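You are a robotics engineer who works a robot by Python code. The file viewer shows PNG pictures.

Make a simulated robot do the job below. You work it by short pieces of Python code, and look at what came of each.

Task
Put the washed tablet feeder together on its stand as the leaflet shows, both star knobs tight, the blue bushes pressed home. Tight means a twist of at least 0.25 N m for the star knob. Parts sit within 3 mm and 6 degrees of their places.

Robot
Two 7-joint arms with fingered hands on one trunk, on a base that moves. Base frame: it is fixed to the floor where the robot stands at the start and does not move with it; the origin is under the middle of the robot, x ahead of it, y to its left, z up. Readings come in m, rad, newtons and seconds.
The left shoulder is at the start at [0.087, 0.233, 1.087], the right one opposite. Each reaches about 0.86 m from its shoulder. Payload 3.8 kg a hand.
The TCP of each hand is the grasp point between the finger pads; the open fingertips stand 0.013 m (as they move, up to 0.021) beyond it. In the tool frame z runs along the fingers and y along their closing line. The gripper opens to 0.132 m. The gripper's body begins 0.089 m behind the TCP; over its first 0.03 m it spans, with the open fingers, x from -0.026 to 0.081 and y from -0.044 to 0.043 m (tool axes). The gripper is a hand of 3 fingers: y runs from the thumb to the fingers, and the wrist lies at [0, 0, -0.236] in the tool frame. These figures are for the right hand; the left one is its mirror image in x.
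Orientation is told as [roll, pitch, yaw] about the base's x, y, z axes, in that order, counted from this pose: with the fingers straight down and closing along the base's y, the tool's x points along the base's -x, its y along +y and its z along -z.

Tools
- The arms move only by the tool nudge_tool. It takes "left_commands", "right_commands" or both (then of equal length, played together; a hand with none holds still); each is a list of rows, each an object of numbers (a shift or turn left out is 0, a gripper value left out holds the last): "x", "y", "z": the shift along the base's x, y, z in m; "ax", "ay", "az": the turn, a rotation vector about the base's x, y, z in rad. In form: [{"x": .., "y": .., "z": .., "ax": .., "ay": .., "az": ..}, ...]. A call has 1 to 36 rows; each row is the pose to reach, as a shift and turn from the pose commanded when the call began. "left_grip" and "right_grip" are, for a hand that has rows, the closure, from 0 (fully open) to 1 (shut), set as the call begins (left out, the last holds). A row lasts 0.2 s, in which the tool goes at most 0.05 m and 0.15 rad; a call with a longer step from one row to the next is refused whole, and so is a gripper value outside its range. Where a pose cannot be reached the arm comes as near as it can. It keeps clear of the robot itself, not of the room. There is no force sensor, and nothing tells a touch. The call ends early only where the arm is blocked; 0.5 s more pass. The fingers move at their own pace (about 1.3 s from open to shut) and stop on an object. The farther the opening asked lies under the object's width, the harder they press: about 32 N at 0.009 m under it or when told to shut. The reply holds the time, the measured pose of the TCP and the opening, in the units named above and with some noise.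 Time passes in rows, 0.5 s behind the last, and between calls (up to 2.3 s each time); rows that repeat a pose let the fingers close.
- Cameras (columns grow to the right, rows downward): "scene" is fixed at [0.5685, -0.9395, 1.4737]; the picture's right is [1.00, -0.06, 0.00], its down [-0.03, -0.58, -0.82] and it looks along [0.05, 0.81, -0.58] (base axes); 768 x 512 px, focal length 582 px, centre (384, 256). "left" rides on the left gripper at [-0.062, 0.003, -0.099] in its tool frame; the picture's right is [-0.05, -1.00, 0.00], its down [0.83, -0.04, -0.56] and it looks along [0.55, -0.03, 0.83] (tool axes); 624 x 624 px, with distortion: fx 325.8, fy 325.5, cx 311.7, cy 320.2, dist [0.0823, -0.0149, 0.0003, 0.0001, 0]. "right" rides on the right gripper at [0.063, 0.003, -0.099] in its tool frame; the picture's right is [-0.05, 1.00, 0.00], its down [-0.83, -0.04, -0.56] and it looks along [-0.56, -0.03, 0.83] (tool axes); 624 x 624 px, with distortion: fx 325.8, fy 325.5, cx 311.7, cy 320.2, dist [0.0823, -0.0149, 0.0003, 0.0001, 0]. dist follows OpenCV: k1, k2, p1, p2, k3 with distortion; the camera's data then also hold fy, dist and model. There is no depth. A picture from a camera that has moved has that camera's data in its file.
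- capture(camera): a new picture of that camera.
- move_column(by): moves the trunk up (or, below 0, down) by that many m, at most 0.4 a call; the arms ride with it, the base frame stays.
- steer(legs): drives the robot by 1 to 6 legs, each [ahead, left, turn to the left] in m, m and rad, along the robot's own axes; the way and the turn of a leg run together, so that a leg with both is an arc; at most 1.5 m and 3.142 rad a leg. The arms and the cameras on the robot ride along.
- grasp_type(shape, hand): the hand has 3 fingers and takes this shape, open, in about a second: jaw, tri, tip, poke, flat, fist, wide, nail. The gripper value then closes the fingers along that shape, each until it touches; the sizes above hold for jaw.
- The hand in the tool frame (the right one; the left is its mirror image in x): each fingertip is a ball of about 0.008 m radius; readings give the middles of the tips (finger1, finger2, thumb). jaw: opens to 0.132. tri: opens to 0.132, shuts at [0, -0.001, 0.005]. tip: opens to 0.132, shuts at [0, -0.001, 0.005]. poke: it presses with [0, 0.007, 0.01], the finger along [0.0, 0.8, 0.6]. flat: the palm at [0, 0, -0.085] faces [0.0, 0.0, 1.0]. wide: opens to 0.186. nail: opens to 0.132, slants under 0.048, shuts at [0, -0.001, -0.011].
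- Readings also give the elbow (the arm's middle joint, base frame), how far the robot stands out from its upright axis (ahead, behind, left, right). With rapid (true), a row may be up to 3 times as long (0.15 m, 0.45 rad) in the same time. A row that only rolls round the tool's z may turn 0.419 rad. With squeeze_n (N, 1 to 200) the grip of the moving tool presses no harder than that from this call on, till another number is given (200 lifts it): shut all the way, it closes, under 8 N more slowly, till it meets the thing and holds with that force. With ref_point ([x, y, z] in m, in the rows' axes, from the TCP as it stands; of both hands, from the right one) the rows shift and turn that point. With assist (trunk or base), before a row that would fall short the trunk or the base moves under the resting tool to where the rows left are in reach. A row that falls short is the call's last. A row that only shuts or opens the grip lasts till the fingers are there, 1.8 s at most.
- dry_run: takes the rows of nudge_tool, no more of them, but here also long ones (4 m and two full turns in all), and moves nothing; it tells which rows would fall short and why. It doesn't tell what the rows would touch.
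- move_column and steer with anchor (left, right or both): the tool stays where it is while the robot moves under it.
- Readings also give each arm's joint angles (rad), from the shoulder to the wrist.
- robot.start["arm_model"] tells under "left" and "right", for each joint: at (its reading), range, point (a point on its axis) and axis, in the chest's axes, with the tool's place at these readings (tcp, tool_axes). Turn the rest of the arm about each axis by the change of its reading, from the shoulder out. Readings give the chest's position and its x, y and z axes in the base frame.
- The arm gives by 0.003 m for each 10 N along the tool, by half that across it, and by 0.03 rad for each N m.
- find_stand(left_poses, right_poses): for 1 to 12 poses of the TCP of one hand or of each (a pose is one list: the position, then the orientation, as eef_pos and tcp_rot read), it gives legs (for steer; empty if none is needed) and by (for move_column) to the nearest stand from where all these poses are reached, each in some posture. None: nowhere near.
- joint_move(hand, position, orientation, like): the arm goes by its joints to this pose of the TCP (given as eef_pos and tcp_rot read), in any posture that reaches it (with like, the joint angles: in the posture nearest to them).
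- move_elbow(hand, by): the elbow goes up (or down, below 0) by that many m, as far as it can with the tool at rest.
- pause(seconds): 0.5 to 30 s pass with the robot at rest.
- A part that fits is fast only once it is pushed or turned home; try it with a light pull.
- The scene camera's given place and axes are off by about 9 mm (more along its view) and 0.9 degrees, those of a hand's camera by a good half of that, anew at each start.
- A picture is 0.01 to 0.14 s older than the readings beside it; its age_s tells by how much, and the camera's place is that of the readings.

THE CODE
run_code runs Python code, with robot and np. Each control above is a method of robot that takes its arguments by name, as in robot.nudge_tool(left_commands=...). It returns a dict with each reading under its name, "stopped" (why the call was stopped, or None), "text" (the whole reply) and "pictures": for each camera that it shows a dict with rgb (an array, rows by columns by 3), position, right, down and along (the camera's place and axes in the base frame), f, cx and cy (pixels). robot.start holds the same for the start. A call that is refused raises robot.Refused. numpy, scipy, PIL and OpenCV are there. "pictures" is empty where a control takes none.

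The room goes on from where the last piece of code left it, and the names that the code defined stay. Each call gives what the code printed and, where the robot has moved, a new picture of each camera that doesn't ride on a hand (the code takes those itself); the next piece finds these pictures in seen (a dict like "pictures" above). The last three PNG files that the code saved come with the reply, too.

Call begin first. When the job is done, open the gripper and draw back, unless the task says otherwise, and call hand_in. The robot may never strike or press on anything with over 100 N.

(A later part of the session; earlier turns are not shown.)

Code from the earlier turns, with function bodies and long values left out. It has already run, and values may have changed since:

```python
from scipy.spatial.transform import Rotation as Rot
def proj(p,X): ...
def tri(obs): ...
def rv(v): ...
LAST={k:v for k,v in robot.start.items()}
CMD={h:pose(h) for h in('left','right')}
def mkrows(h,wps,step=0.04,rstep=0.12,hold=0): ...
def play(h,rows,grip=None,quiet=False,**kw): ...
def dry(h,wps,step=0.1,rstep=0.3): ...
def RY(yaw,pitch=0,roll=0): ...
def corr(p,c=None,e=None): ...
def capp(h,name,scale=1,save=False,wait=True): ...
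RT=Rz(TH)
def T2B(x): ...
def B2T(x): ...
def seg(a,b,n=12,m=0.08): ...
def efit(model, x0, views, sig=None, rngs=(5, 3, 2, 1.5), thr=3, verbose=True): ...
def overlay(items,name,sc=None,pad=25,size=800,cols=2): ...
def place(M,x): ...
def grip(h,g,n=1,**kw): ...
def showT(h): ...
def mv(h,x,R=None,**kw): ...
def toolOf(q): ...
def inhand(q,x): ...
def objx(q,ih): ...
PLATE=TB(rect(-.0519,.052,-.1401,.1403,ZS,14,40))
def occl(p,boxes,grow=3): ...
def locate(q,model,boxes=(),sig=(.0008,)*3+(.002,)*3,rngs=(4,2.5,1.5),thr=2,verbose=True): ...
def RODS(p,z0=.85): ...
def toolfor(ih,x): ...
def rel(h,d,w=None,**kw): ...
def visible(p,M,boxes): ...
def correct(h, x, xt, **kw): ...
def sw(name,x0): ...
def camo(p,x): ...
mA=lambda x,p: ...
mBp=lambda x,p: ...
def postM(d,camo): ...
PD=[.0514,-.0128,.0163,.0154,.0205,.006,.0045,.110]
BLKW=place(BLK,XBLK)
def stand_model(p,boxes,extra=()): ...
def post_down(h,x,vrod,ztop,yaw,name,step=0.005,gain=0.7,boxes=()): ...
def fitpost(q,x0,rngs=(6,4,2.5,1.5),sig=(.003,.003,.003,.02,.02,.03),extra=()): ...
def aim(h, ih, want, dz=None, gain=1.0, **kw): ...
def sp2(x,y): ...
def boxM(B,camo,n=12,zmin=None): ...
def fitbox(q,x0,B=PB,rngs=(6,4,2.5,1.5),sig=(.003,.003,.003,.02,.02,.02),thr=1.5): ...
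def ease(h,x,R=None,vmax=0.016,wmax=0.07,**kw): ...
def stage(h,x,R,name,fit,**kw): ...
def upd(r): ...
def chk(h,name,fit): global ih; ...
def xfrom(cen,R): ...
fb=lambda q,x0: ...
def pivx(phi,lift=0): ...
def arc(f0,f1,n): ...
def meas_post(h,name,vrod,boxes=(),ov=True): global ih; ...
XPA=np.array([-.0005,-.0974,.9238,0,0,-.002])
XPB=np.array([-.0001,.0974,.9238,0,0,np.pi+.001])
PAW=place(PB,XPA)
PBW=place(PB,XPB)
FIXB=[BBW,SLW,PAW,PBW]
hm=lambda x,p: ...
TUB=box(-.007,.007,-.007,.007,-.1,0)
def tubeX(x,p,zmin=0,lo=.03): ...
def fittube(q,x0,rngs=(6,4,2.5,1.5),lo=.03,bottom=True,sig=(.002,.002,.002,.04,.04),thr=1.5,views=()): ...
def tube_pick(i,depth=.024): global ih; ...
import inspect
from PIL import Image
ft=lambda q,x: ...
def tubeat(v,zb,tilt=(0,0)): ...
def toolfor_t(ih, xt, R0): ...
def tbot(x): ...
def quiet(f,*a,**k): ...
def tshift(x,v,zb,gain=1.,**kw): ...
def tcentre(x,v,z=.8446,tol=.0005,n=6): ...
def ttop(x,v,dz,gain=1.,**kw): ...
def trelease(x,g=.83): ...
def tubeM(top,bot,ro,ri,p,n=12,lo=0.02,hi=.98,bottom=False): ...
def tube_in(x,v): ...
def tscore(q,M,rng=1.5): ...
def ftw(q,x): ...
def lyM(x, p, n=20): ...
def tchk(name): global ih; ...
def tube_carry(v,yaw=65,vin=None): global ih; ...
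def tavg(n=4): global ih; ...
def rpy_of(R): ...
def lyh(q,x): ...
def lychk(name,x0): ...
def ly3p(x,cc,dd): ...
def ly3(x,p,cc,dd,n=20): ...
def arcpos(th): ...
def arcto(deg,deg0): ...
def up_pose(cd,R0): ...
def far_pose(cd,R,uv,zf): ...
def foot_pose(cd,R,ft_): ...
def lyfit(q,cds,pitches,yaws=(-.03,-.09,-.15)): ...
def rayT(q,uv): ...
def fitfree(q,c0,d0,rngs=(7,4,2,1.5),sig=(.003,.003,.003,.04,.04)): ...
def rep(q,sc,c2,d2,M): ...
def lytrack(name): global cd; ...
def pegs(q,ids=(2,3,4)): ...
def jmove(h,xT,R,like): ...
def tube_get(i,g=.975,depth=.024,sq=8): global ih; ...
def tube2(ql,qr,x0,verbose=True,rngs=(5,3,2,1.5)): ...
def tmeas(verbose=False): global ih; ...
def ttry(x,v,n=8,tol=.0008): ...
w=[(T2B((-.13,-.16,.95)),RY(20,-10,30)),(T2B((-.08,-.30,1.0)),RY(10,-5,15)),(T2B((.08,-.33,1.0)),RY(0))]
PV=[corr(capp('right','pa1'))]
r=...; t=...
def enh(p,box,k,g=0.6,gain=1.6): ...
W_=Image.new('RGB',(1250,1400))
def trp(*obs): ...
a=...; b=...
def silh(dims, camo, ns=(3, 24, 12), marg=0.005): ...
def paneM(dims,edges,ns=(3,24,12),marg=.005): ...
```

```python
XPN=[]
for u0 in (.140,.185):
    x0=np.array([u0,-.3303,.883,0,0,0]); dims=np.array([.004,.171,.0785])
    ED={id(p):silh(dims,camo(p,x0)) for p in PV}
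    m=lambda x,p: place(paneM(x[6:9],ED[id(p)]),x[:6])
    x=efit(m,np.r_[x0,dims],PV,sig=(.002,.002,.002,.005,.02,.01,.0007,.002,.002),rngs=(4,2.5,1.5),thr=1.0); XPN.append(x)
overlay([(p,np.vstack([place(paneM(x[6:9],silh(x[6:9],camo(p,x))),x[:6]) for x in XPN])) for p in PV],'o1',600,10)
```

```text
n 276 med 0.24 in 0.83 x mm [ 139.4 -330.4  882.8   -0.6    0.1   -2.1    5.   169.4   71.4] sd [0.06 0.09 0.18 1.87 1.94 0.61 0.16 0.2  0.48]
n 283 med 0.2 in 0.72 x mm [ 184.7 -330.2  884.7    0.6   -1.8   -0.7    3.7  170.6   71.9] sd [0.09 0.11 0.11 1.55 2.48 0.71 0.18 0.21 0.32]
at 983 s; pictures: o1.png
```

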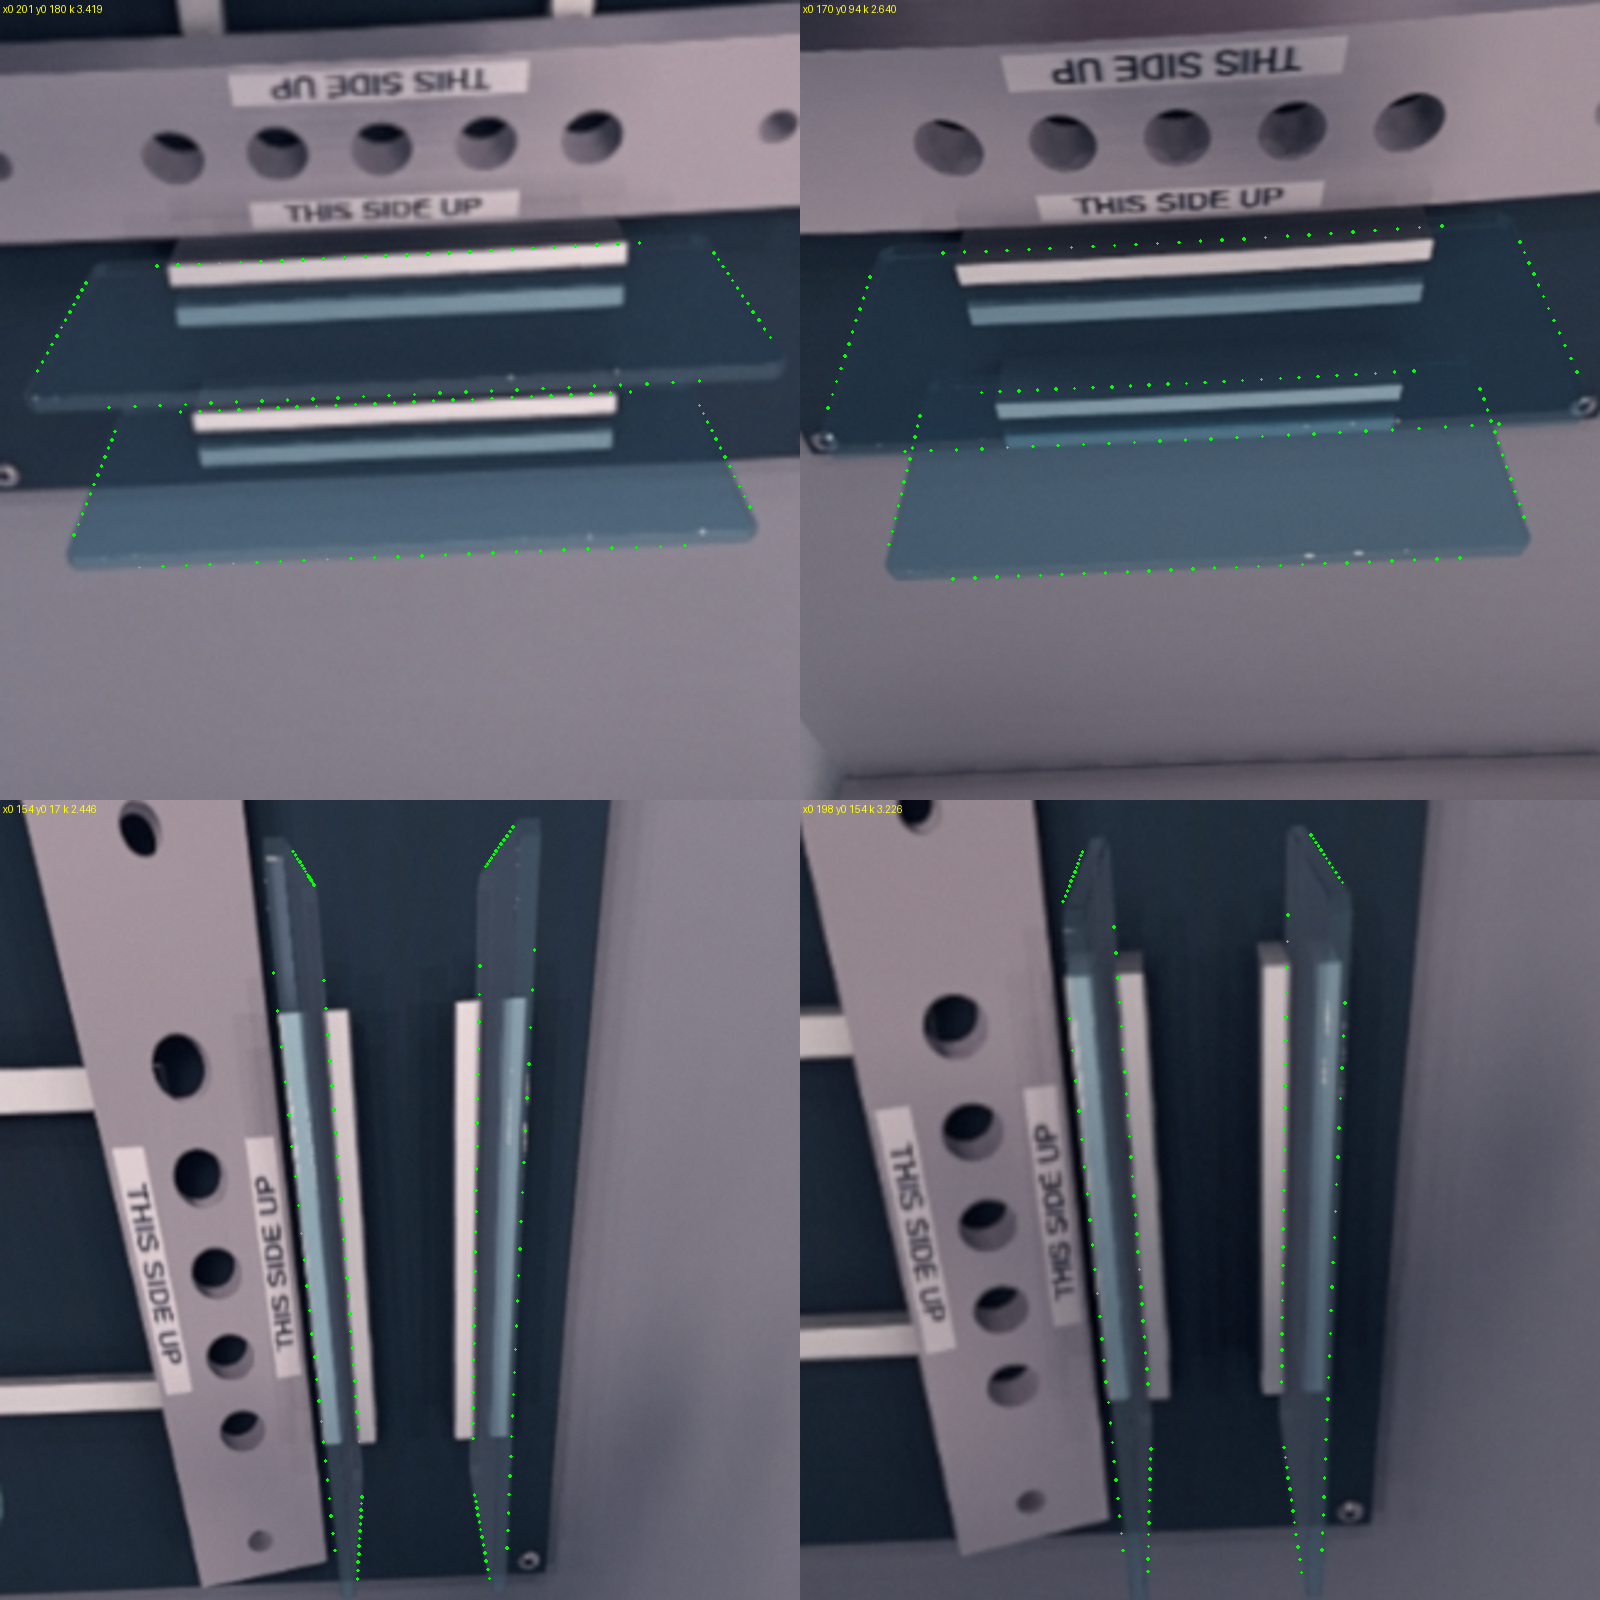

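```python
PDM=np.array([.004,.1704,.0795])
def fitpane(q,x0,views=(),rngs=(5,3,2,1.5),sig=(.002,.002,.002,.02,.03,.02),boxes=(),thr=1.0,verbose=True):
    VV=[q]+list(views); MM={}
    for p in VV:
        M=paneM(PDM,silh(PDM,camo(p,x0)),ns=(3,40,16),marg=.0)
        # short end edges across the thickness
        co=camo(p,x0)
        for sy in (-1,1):
            zz=0 if (co[1]*sy<PDM[1]/2) else -PDM[2]
            M=np.vstack([M,seg((-.001,sy*(PDM[1]/2-.0004),zz+(.0004 if zz else -.0004)),(.001,sy*(PDM[1]/2-.0004),zz+(.0004 if zz else -.0004)),3,0)])
        Wd=place(M,x0); mk=occl(p,boxes,2) if len(boxes) else np.zeros((624,624),bool); uv=np.clip(np.round(proj(p,Wd[:,:3])).astype(int),0,623)
        MM[id(p)]=M[~mk[uv[:,1],uv[:,0]]]
    x=efit(lambda x,p: place(MM[id(p)],x),x0,VV,sig=sig,rngs=rngs,thr=thr,verbose=verbose); fitpane.ov=[(p,place(MM[id(p)],x)) for p in VV]; return x
xp=np.array([.1847,-.3302,.884,0,0,0])
quiet(ease,'right',(xp[0],xp[1],.95),RY(-90),vmax=.03,grip=.85)
ease('right',(xp[0],xp[1],.905),vmax=.015); r=robot.pause(seconds=.6); upd(r)
q=corr(capp('right','pb1')); x=fitpane(q,xp,sig=(.002,.002,.001,.002,.005,.01)); ih=inhand(q,x); print(ih[0],Rot.from_matrix(RT.T@toolOf(q)[1]).as_rotvec())
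overlay(fitpane.ov,'o1',800,30)
for R in (RY(-90),RY(90)):
    print(dry('right',[(T2B((.185,-.33,.90)),RY(-90)),(T2B((.12,-.15,.92)),RY(0) if R[0,1]*RY(-90)[0,1]<0 else R),(T2B((.1,0,1.0)),R),(T2B((.018,0,1.0)),R),(T2B((.018,0,.937)),R)])[:200].split('\n')[0])
```

```text
right T [ 0.1833 -0.3298  0.9054] cmd [ 0.1847 -0.3302  0.905 ] rot err [ 0.     0.001 -0.002] gap 0.0194 tips [[11.3, 17.6, 5.1], [-11.8, 17.1, 4.7], [-0.4, -19.4, 3.4]]
n 74 med 0.23 in 0.73 x mm [ 184.4 -312.6  899.3    0.1   -0.     2.3] sd [0.05 1.95 1.69 2.01 5.   0.95]
[0.0175 0.0004 0.0053] [-2.2209 -2.2196 -0.0001]
every row is in reach
right hand would fall short: row 14, 15 (row 14: joint 1, 5, 7 at its end (1 is at the shoulder); short by 0.012 m and 0.82 rad; another posture of the arm reaches the last pose; with assist the robot
at 987 s; pictures: scene, o1.png
```

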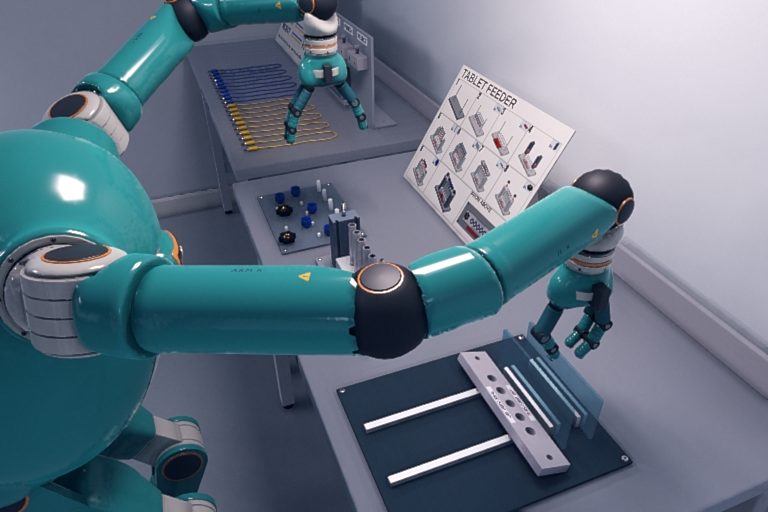

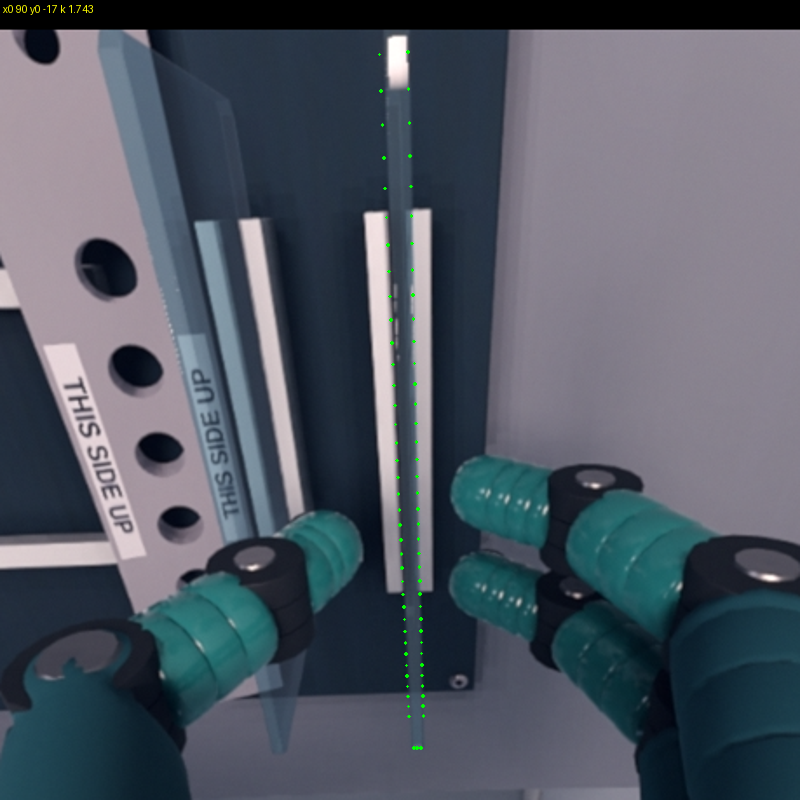

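```python
mv('right',(.1855,-.3302,.869),step=.006); r=robot.pause(seconds=.6); upd(r); showT('right')
q=corr(capp('right','pb2')); x=fitpane(q,xp,sig=(.002,.0003,.0003,.001,.003,.01)); ih=inhand(q,x); print(ih[0])
if abs(ih[0][1]+.0008)>.0008: rel('right',((ih[0][1]+.0008)*.8,0,0))
grip('right',1,squeeze_n=200); r=robot.pause(seconds=.6); upd(r); showT('right')
q0=corr(capp('right','pb3'))
ease('right',B2T(CMD['right'][0])+[0,0,.010],vmax=.005); r=robot.pause(seconds=.6); upd(r)
q1=corr(capp('right','pb4'))
Image.fromarray(np.hstack([q0['rgb'],q1['rgb']])).save('now0.png')
```

```text
right T [ 0.1865 -0.3296  0.8676] cmd [ 0.1855 -0.3302  0.869 ] rot err [ 0.     0.001 -0.002] gap 0.0194 tips [[11.3, 17.6, 5.1], [-11.7, 17.8, 4.7], [-0.4, -19.4, 3.4]]
right T [ 0.1864 -0.3296  0.8677] cmd [ 0.1855 -0.3302  0.869 ] rot err [ 0.     0.001 -0.002] gap 0.0194 tips [[11.3, 17.6, 5.1], [-11.7, 17.8, 4.7], [-0.4, -19.4, 3.4]]
n 83 med 0.32 in 0.63 x mm [ 185.3 -330.3  884.3   -0.1   -0.    -1.2] sd [0.03 0.33 0.24 1.   3.   0.6 ]
[-0.0004 -0.0006 -0.0162]
right T [ 0.1866 -0.3295  0.8675] cmd [ 0.1855 -0.3302  0.869 ] rot err [-0.    -0.001 -0.002] gap 0.0012 tips [[12.6, 6.8, 4.7], [-12.4, 7.0, 4.4], [-0.7, -7.3, 3.4]]
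right T [ 0.1871 -0.3296  0.8786] cmd [ 0.1855 -0.3302  0.879 ] rot err [-0.    -0.001 -0.002] gap 0.0012 tips [[12.6, 6.8, 4.7], [-12.4, 7.0, 4.4], [-0.7, -7.3, 3.4]]
at 995 s; pictures: scene, now0.png
```

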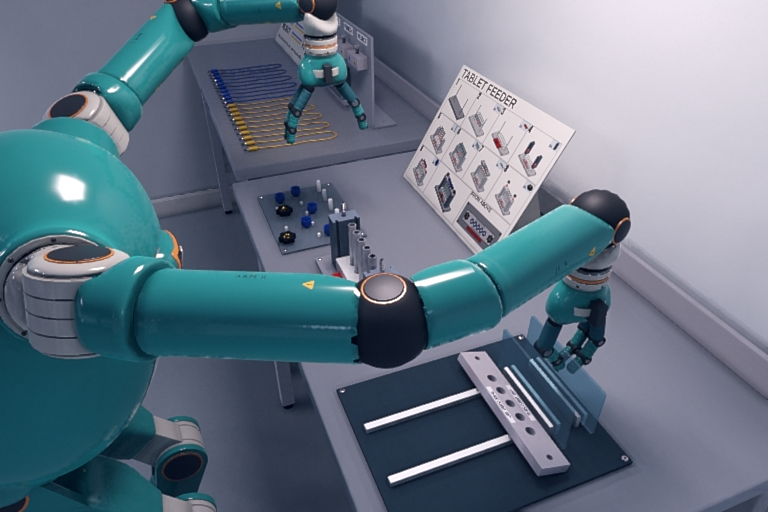

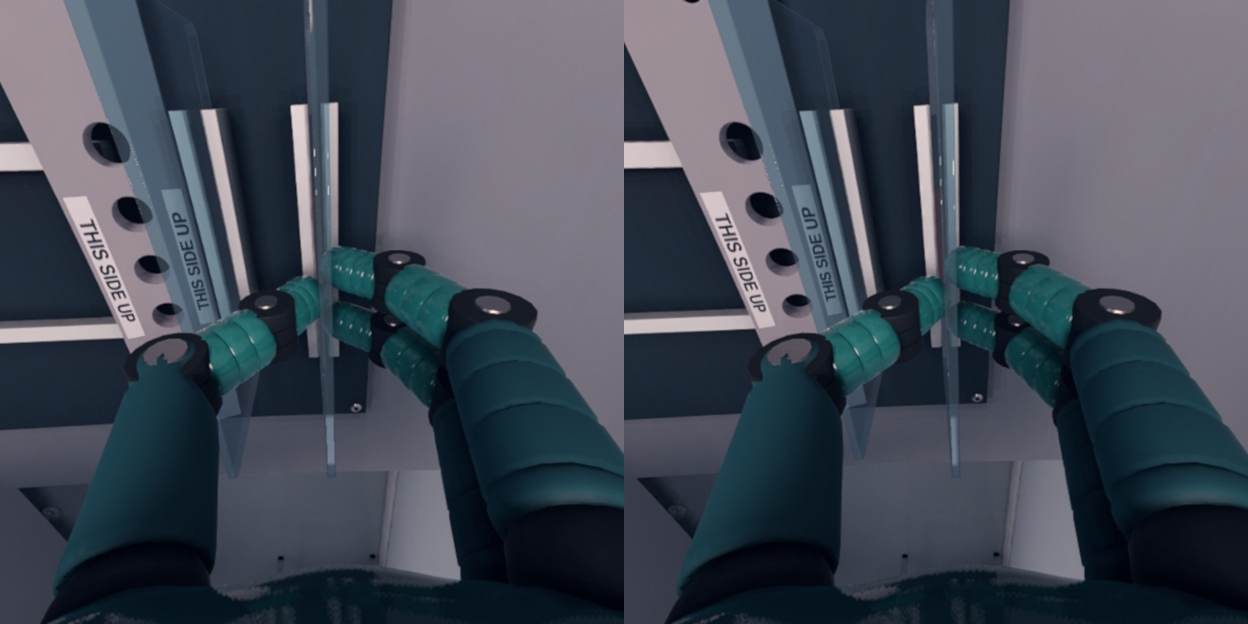

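```python
ih=inhand(q0,x)
def pchk(name):
    q=corr(capp('right',name)); pchk.ims.append(q['rgb'][400:500,295:365]); print(name,LAST['right_finger_gap'],LAST['right_fingertips']); return q
pchk.ims=[q0['rgb'][400:500,295:365],q1['rgb'][400:500,295:365]]
for xx,vm in [((.1855,-.3302,.90),.006),((.1855,-.25,.90),.015),((.17,-.15,.90),.02),((.11,-.03,.90),.02)]:
    quiet(ease,'right',xx,vmax=vm); q=pchk('pc')
    if LAST['right_finger_gap']<.0004: break
Image.fromarray(np.hstack(pchk.ims)).resize((70*len(pchk.ims)*3,300),Image.BICUBIC).save('o1.png')
Image.fromarray(q['rgb']).save('now0.png')
```

```text
pc 0.0013 [[0.0126, 0.0068, 0.0047], [-0.0124, 0.007, 0.0044], [-0.0007, -0.0073, 0.0034]]
pc 0.0013 [[0.0126, 0.0068, 0.0047], [-0.0124, 0.007, 0.0044], [-0.0007, -0.0073, 0.0034]]
pc 0.0013 [[0.0126, 0.0068, 0.0047], [-0.0124, 0.007, 0.0044], [-0.0007, -0.0073, 0.0034]]
pc 0.0013 [[0.0126, 0.0068, 0.0047], [-0.0124, 0.007, 0.0044], [-0.0007, -0.0073, 0.0034]]
at 1005 s; pictures: scene, o1.png, now0.png
```

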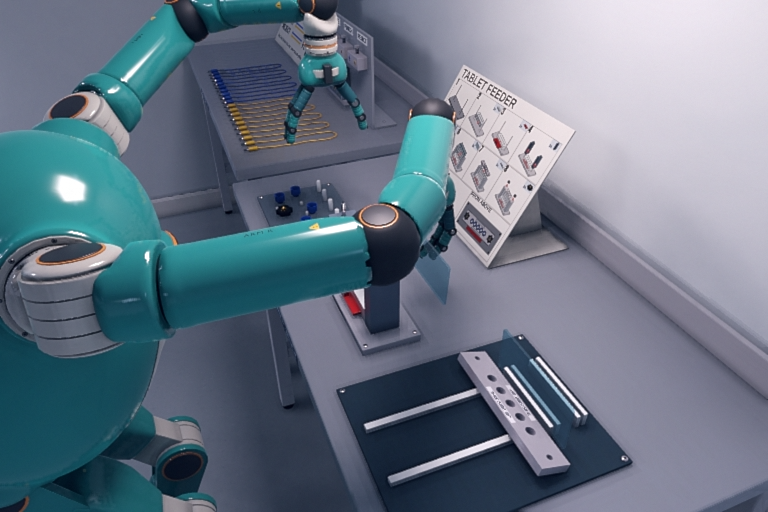

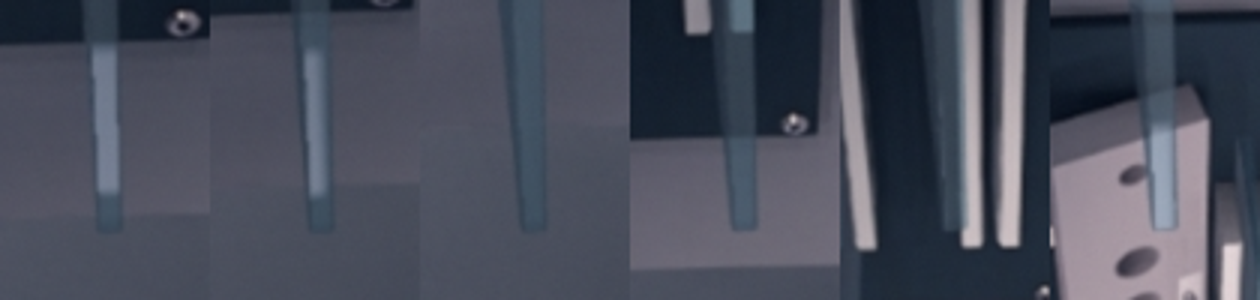

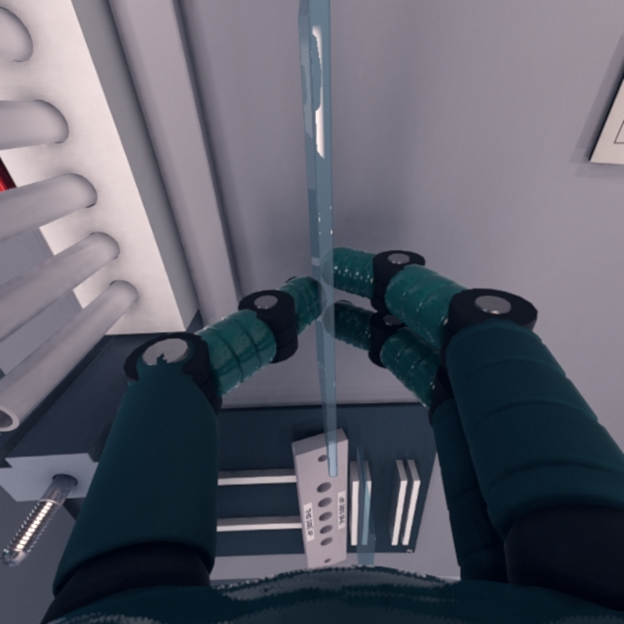

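```python
xt=np.array([.0178,0,.936+PDM[2],0,0,0]); xT,R=toolfor(ih,xt); print(xT)
quiet(ease,'right',(.09,0,xT[2]),R,vmax=.015); q=pchk('pc')
quiet(ease,'right',xT,R,vmax=.012); q=pchk('pc')
Rl=RY(60,15); xl_=np.array([.05,.165,.955])
t=dry('left',[(T2B((.05,.22,.99)),Rl),(T2B(xl_),Rl)]); print(t[:150])
quiet(ease,'left',(.05,.22,.99),Rl,vmax=.03,wmax=.12); ease('left',xl_,vmax=.02)
r=robot.pause(seconds=.6); upd(r)
qr=corr(capp('right','pd1')); ql=corr(capp('left','pd1l'))
Image.fromarray(np.hstack([qr['rgb'],ql['rgb']])).save('now0.png')
```

```text
[0.0186 0.0005 0.9991]
pc 0.0012 [[0.0126, 0.0068, 0.0047], [-0.0124, 0.007, 0.0044], [-0.0007, -0.0073, 0.0034]]
pc 0.0012 [[0.0126, 0.0068, 0.0047], [-0.0124, 0.007, 0.0044], [-0.0007, -0.0073, 0.0034]]
every row is in reach
left fingertips at the last pose, as now bent (base frame): [[0.511, 0.099, 0.947], [0.506, 0.076, 0.953], [0.654, 0.055, 0.951]
left T [0.0501 0.1642 0.955 ] cmd [0.05  0.165 0.955] rot err [ 0.002 -0.002 -0.001] gap 0.1314 tips [[-12.1, 74.6, 4.9], [11.5, 74.2, 5.4], [-0.9, -75.0, 4.1]]
at 1017 s; pictures: scene, now0.png
```

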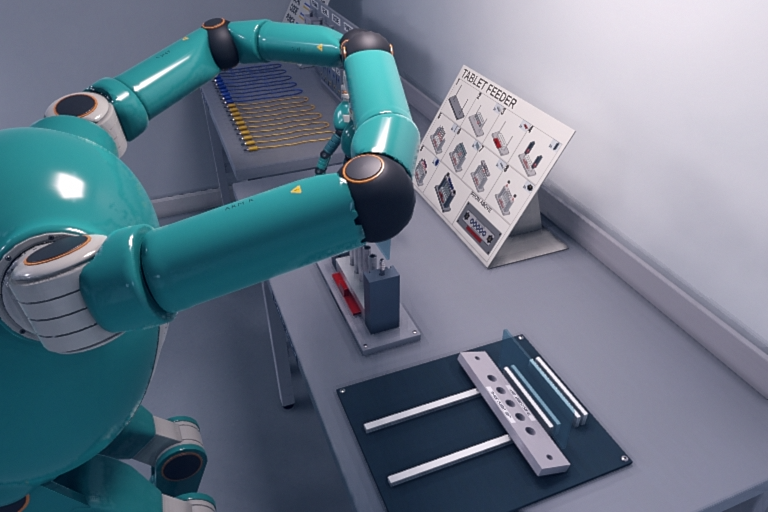

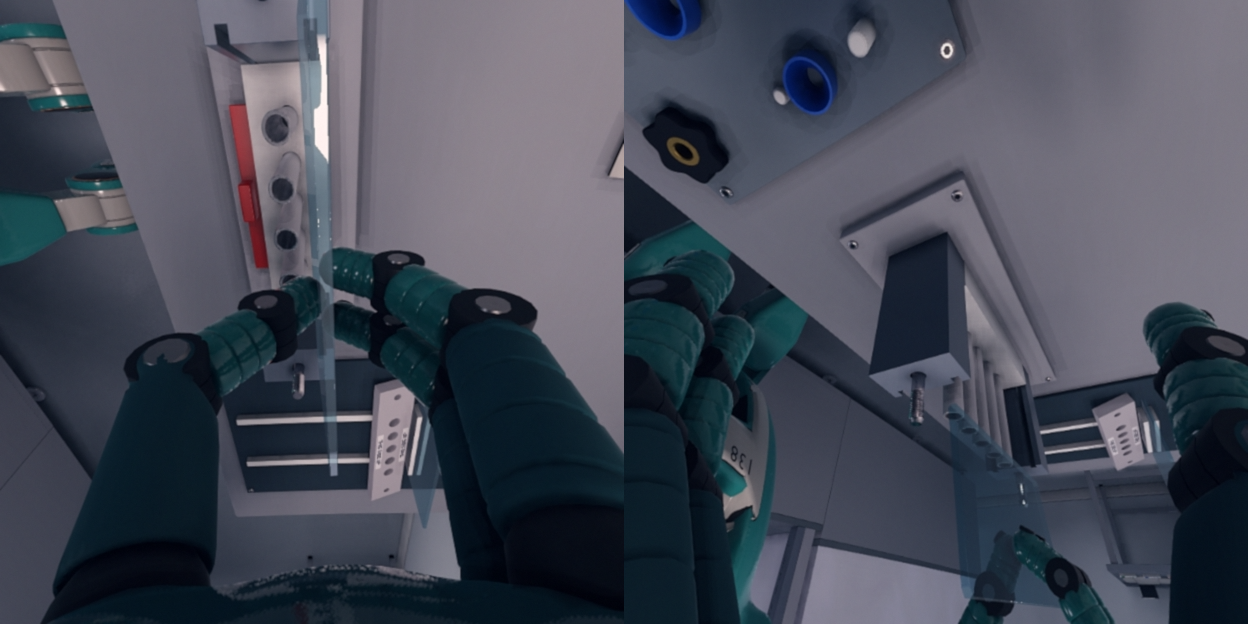

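```python
TUBS=[place(TUB,tubeat(v_,.829)) for v_ in (-.052,-.026,0,.026,.052)]
def postW(p,X):
    M=postM(PD,camo(p,X)); M=M[M[:,2]+X[2]>.847]; return place(M,X)
def smod(p,extra=(),posts=True):
    ex=list(extra); L=[visible(p,PLATE,FIXB+TUBS+ex),visible(p,RODS(p),ex),visible(p,BLKW,TUBS+[PAW,PBW]+ex)]
    if posts: L+=[visible(p,postW(p,XPA),TUBS+[PBW]*(B2T(p['position'])[1]>.09)+ex),visible(p,postW(p,XPB),TUBS+[PAW]*(B2T(p['position'])[1]<-.09)+ex)]
    return np.vstack(L)
def pmeas(verbose=True,boxes=()):
    global ih
    r=robot.pause(seconds=.5); upd(r)
    qr=corr(capp('right','pd1')); ql=corr(capp('left','pd1l'))
    a=locate(qr,smod,sig=(.001,)*3+(.003,)*3,rngs=(5,3,2,1.5),verbose=verbose); Ma=locate.M
    b=locate(ql,smod,sig=(.001,)*3+(.003,)*3,rngs=(5,3,2,1.5),verbose=verbose); Mb=locate.M
    x=fitpane(a,objx(a,ih),[b],rngs=pmeas.rngs,verbose=verbose,boxes=boxes); ih=inhand(a,x); pmeas.q=(a,b)
    pmeas.ov=[(a,np.vstack([Ma,fitpane.ov[0][1]])),(b,np.vstack([Mb,fitpane.ov[1][1]]))]
    R=rv(x[3:6]); print('pose',np.round(x*1000,1),'bottom A',np.round((x[:3]+R@[0,-PDM[1]/2,-PDM[2]])*1000,1),'B',np.round((x[:3]+R@[0,PDM[1]/2,-PDM[2]])*1000,1),'ih',np.round(ih[0]*1000,1)); return x
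pmeas.rngs=(9,6,4,2.5,1.5)
x=pmeas()
overlay(pmeas.ov,'o1',800,10)
```

```text
Traceback (most recent call last):
  File "code171", line 18, in <module>
    x=pmeas()
  File "code171", line 12, in pmeas
    a=locate(qr,smod,sig=(.001,)*3+(.003,)*3,rngs=(5,3,2,1.5),verbose=verbose); Ma=locate.M
  File "code33", line 21, in locate
    M=model(q) if callable(model) else model
      ~~~~~^^^
  File "code171", line 6, in smod
    if posts: L+=[visible(p,postW(p,XPA),TUBS+[PBW]*(B2T(p['position'])[1]>.09)+ex),visible(p,postW(p,XPB),TUBS+[PAW]*(B2T(p['position'])[1]<-.09)+ex)]
                                              ~~~~~^^~~~~~~~~~~~~~~~~~~~~~~~~~~
TypeError: can't multiply sequence by non-int of type 'numpy.bool'
at 1019 s; pictures: scene
```

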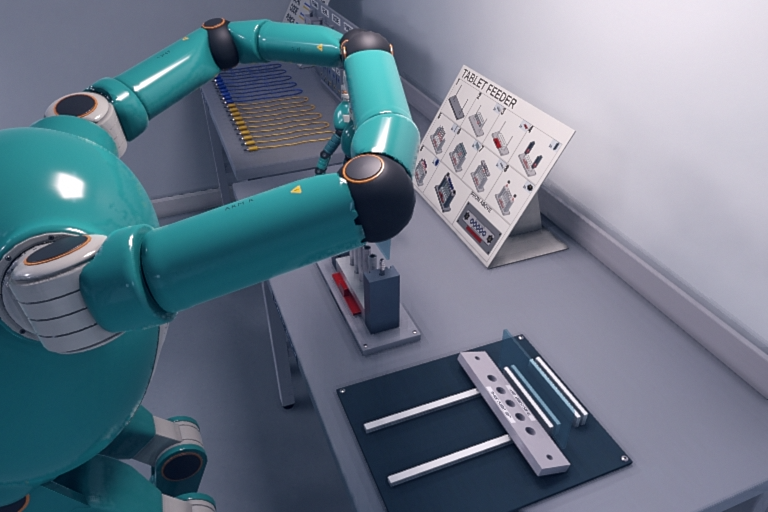

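```python
def smod(p,extra=(),posts=True):
    ex=list(extra); L=[visible(p,PLATE,FIXB+TUBS+ex),visible(p,RODS(p),ex),visible(p,BLKW,TUBS+[PAW,PBW]+ex)]; cv=B2T(p['position'])[1]
    if posts: L+=[visible(p,postW(p,XPA),TUBS+([PBW] if cv>.09 else [])+ex),visible(p,postW(p,XPB),(TUBS if cv<.08 else [])+([PAW] if cv<-.09 else [])+ex)]
    return np.vstack(L)
x=pmeas()
overlay(pmeas.ov,'o1',800,10)
```

```text
loc n 222 med 0.21 e [-0.4 -0.1 -0.1  0.8 -1.5  1.5] sd [0.22 0.34 0.23 1.61 0.85 0.67]
loc n 261 med 0.25 e [ 0.3  0.4  1.1  1.  -3.1 -1.1] sd [0.27 0.19 0.22 0.8  1.18 0.64]
n 183 med 0.23 in 0.78 x mm [  19.6   -0.3 1016.9   12.7   51.5    5.5] sd [0.03 0.19 0.03 0.66 1.33 0.55]
pose [  19.6   -0.3 1016.9   12.7   51.5    5.5] bottom A [ 15.9 -84.5 936.4] B [ 15.   85.9 938.6] ih [ -0.2   0.8 -19.1]
at 1020 s; pictures: scene, o1.png
```

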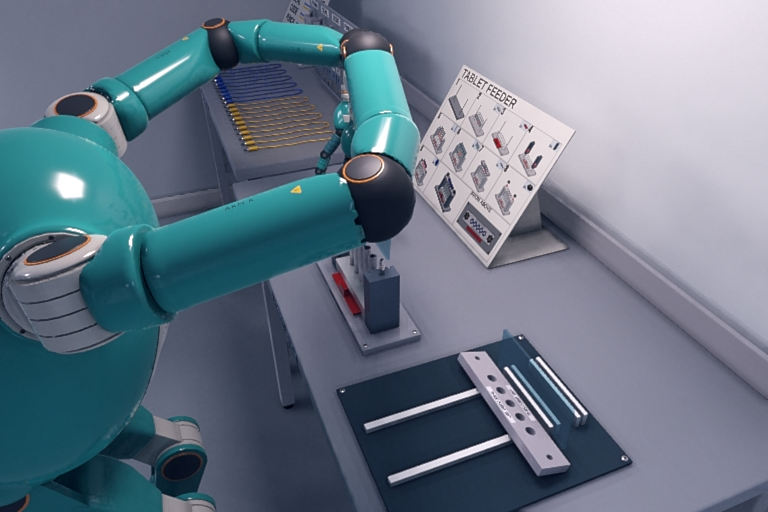

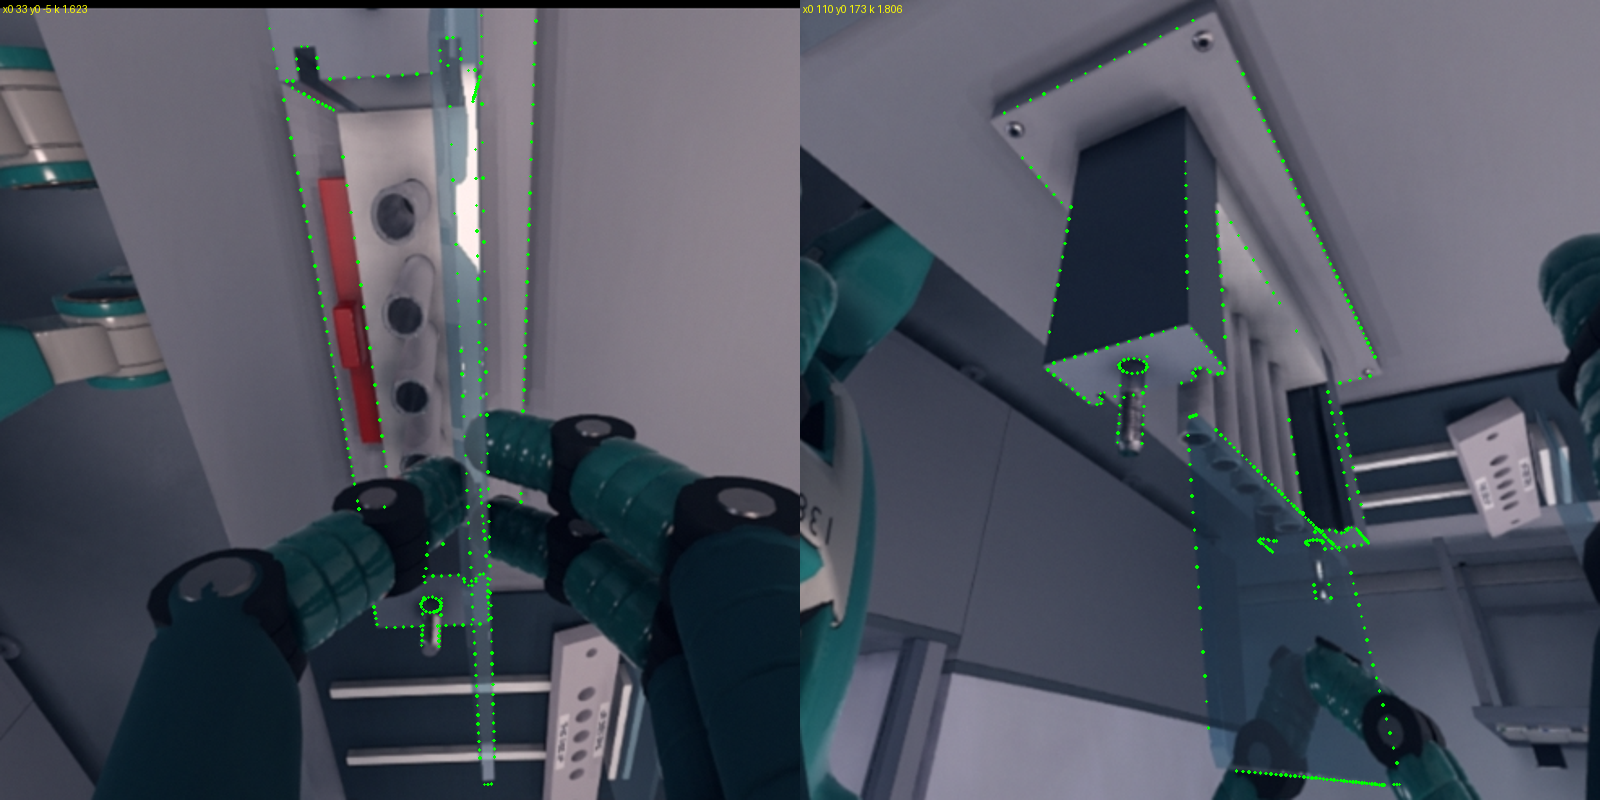

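```python
a,b=pmeas.q; x=fitpane(a,x,[b],rngs=(4,2.5,1.5)); ih=inhand(a,x)
UG={1:.0178,-1:-.0182}
def panet(s,zb): return np.array([UG[s],0.,zb+PDM[2],0,0,0])
quiet(correct,'right',x,panet(1,.931),step=.003,rstep=.015)
pmeas.rngs=(5,3,2,1.5)
x=pmeas()
overlay(fitpane.ov,'o1',800,30)
```

```text
n 197 med 0.22 in 0.76 x mm [  19.2   -1.6 1016.9   12.2   47.4    9.6] sd [0.05 0.18 0.03 0.66 0.78 0.56]
loc n 215 med 0.15 e [-0.4 -0.5 -0.3  1.5 -3.   0.4] sd [0.22 0.34 0.25 1.7  0.83 0.59]
loc n 262 med 0.23 e [ 0.2  0.4  1.1  0.9 -3.2 -1. ] sd [0.27 0.18 0.22 0.74 1.16 0.64]
n 199 med 0.15 in 0.82 x mm [  18.7    0.6 1010.9    1.    -0.5   -1.4] sd [0.03 0.17 0.03 0.66 0.6  0.48]
pose [  18.7    0.6 1010.9    1.    -0.5   -1.4] bottom A [ 18.6 -84.5 931.3] B [ 18.8  85.9 931.5] ih [ -0.7   0.7 -19. ]
at 1023 s; pictures: scene, o1.png
```

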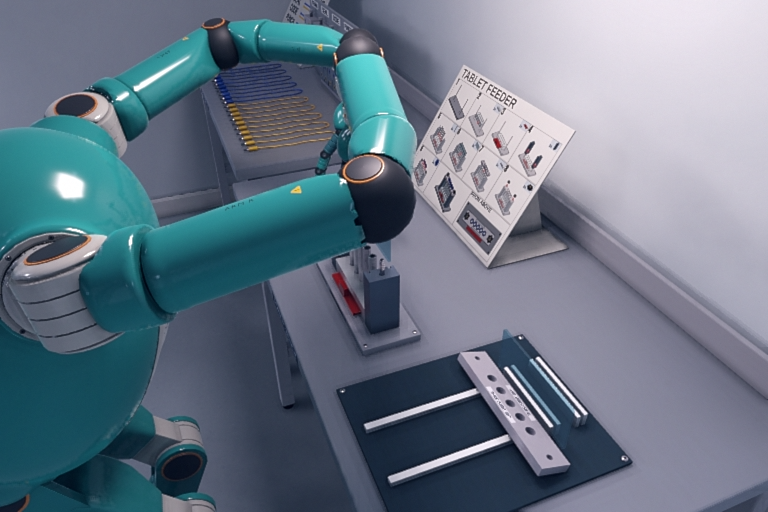

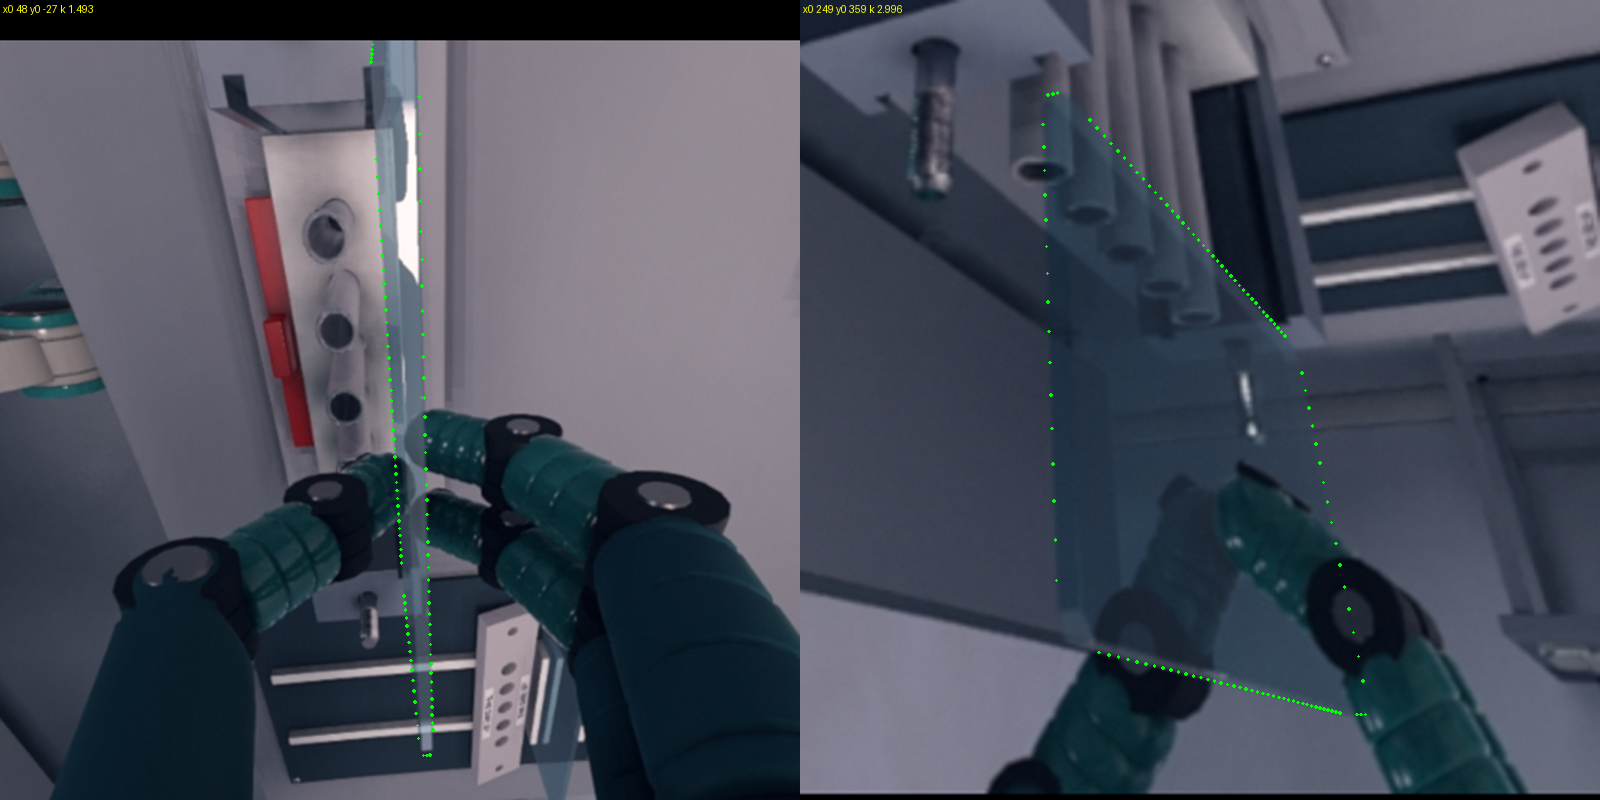

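```python
UG={1:.0177,-1:-.0183}
def pcentre(x,s,zb,n=4,tol=.00045):
    for k in range(n):
        R=rv(x[3:6]); A=x[:3]+R@[0,-PDM[1]/2,-PDM[2]]; B=x[:3]+R@[0,PDM[1]/2,-PDM[2]]; eu=np.array([A[0]-(UG[s]-.0002),B[0]-(UG[s]+.0002)]); ev=(A[1]+B[1])/2; ez=(A[2]+B[2])/2-zb
        if np.abs(eu).max()<tol and abs(ev)<.0008 and abs(ez)<.0013: return x,True
        quiet(rel,'right',(-eu.mean()*.8,-ev*.8,-ez),(0,0,(eu[1]-eu[0])/.17*.7),step=.002); x=pmeas(False)
    return x,False
x,ok=pcentre(x,1,.926); print(ok)
if ok:
    quiet(rel,'right',(0,0,-.008),step=.0012); showT('right'); x=pmeas(False)
overlay(fitpane.ov,'o1',800,30)
```

```text
pose [  16.7    0.7 1004.7    5.7    0.8   -6.6] bottom A [ 16.1 -84.  924.7] B [ 17.2  86.4 925.7] ih [ -0.1   0.7 -18.4]
pose [  18.2   -0.3 1005.7    6.9   -0.    -6.1] bottom A [ 17.7 -85.  925.7] B [ 18.7  85.4 926.8] ih [ -0.5   0.7 -18.4]
pose [  17.2   -0.7 1005.4    6.3    0.9    2.1] bottom A [ 17.3 -85.4 925.4] B [ 16.9  85.  926.4] ih [ -0.1   0.7 -18.5]
pose [  18.2   -0.  1005.3    6.4    1.2   -6.6] bottom A [ 17.6 -84.7 925.2] B [ 18.7  85.7 926.3] ih [ -0.3   0.7 -18.5]
False
at 1032 s; pictures: scene, o1.png
```

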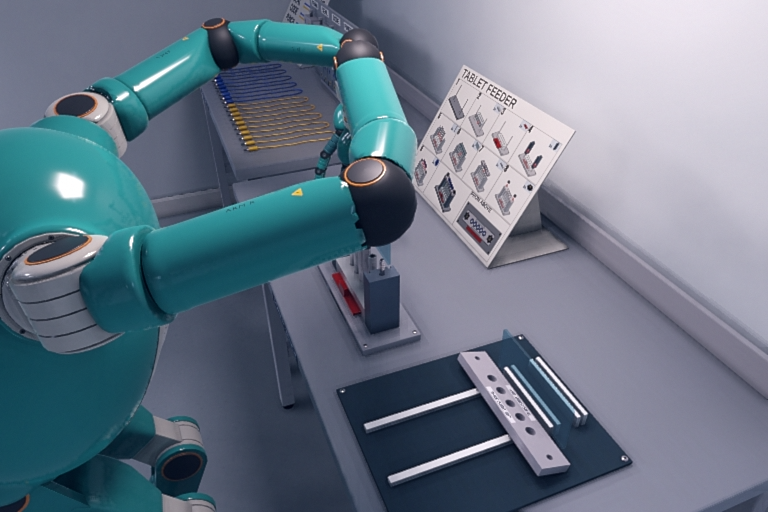

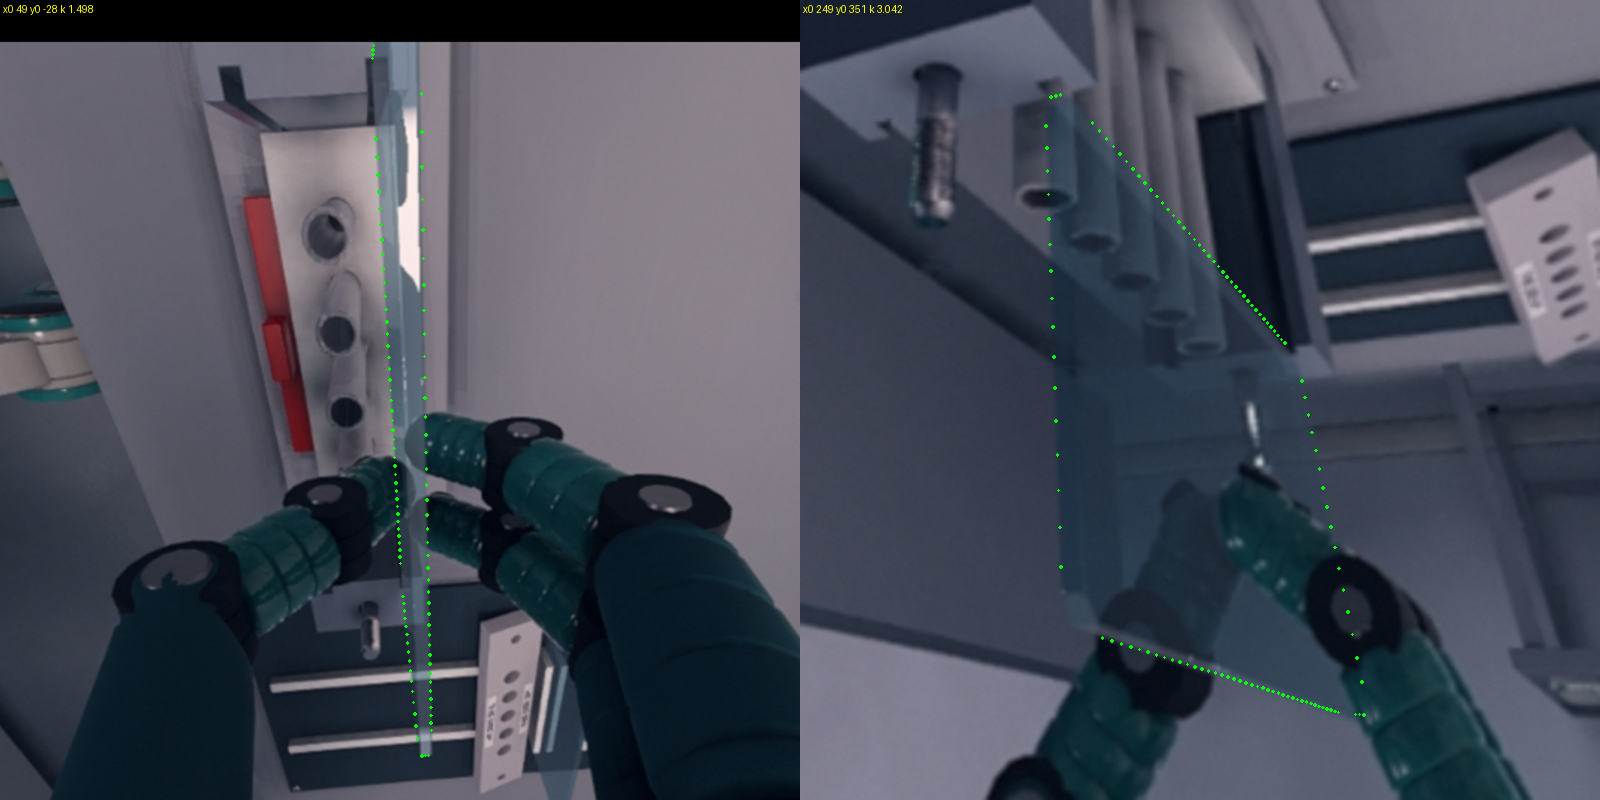

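```python
quiet(rel,'right',(-.0003,-.0003,-.007),step=.001); showT('right'); x=pmeas(False)
overlay(fitpane.ov,'o1',800,30)
```

```text
right T [ 0.0167 -0.0009  0.9803] cmd [0.0178 0.0001 0.9809] rot err [ 0.001 -0.003 -0.002] gap 0.0012 tips [[11.6, 5.3, 4.6], [-12.2, 6.5, 4.9], [-0.7, -7.3, 3.4]]
pose [ 16.9  -1.9 999.1   7.8  -3.9  -2.7] bottom A [ 17.  -86.5 918.9] B [ 17.5  83.9 920.2] ih [ -0.5   0.6 -18.3]
at 1036 s; pictures: scene, o1.png
```

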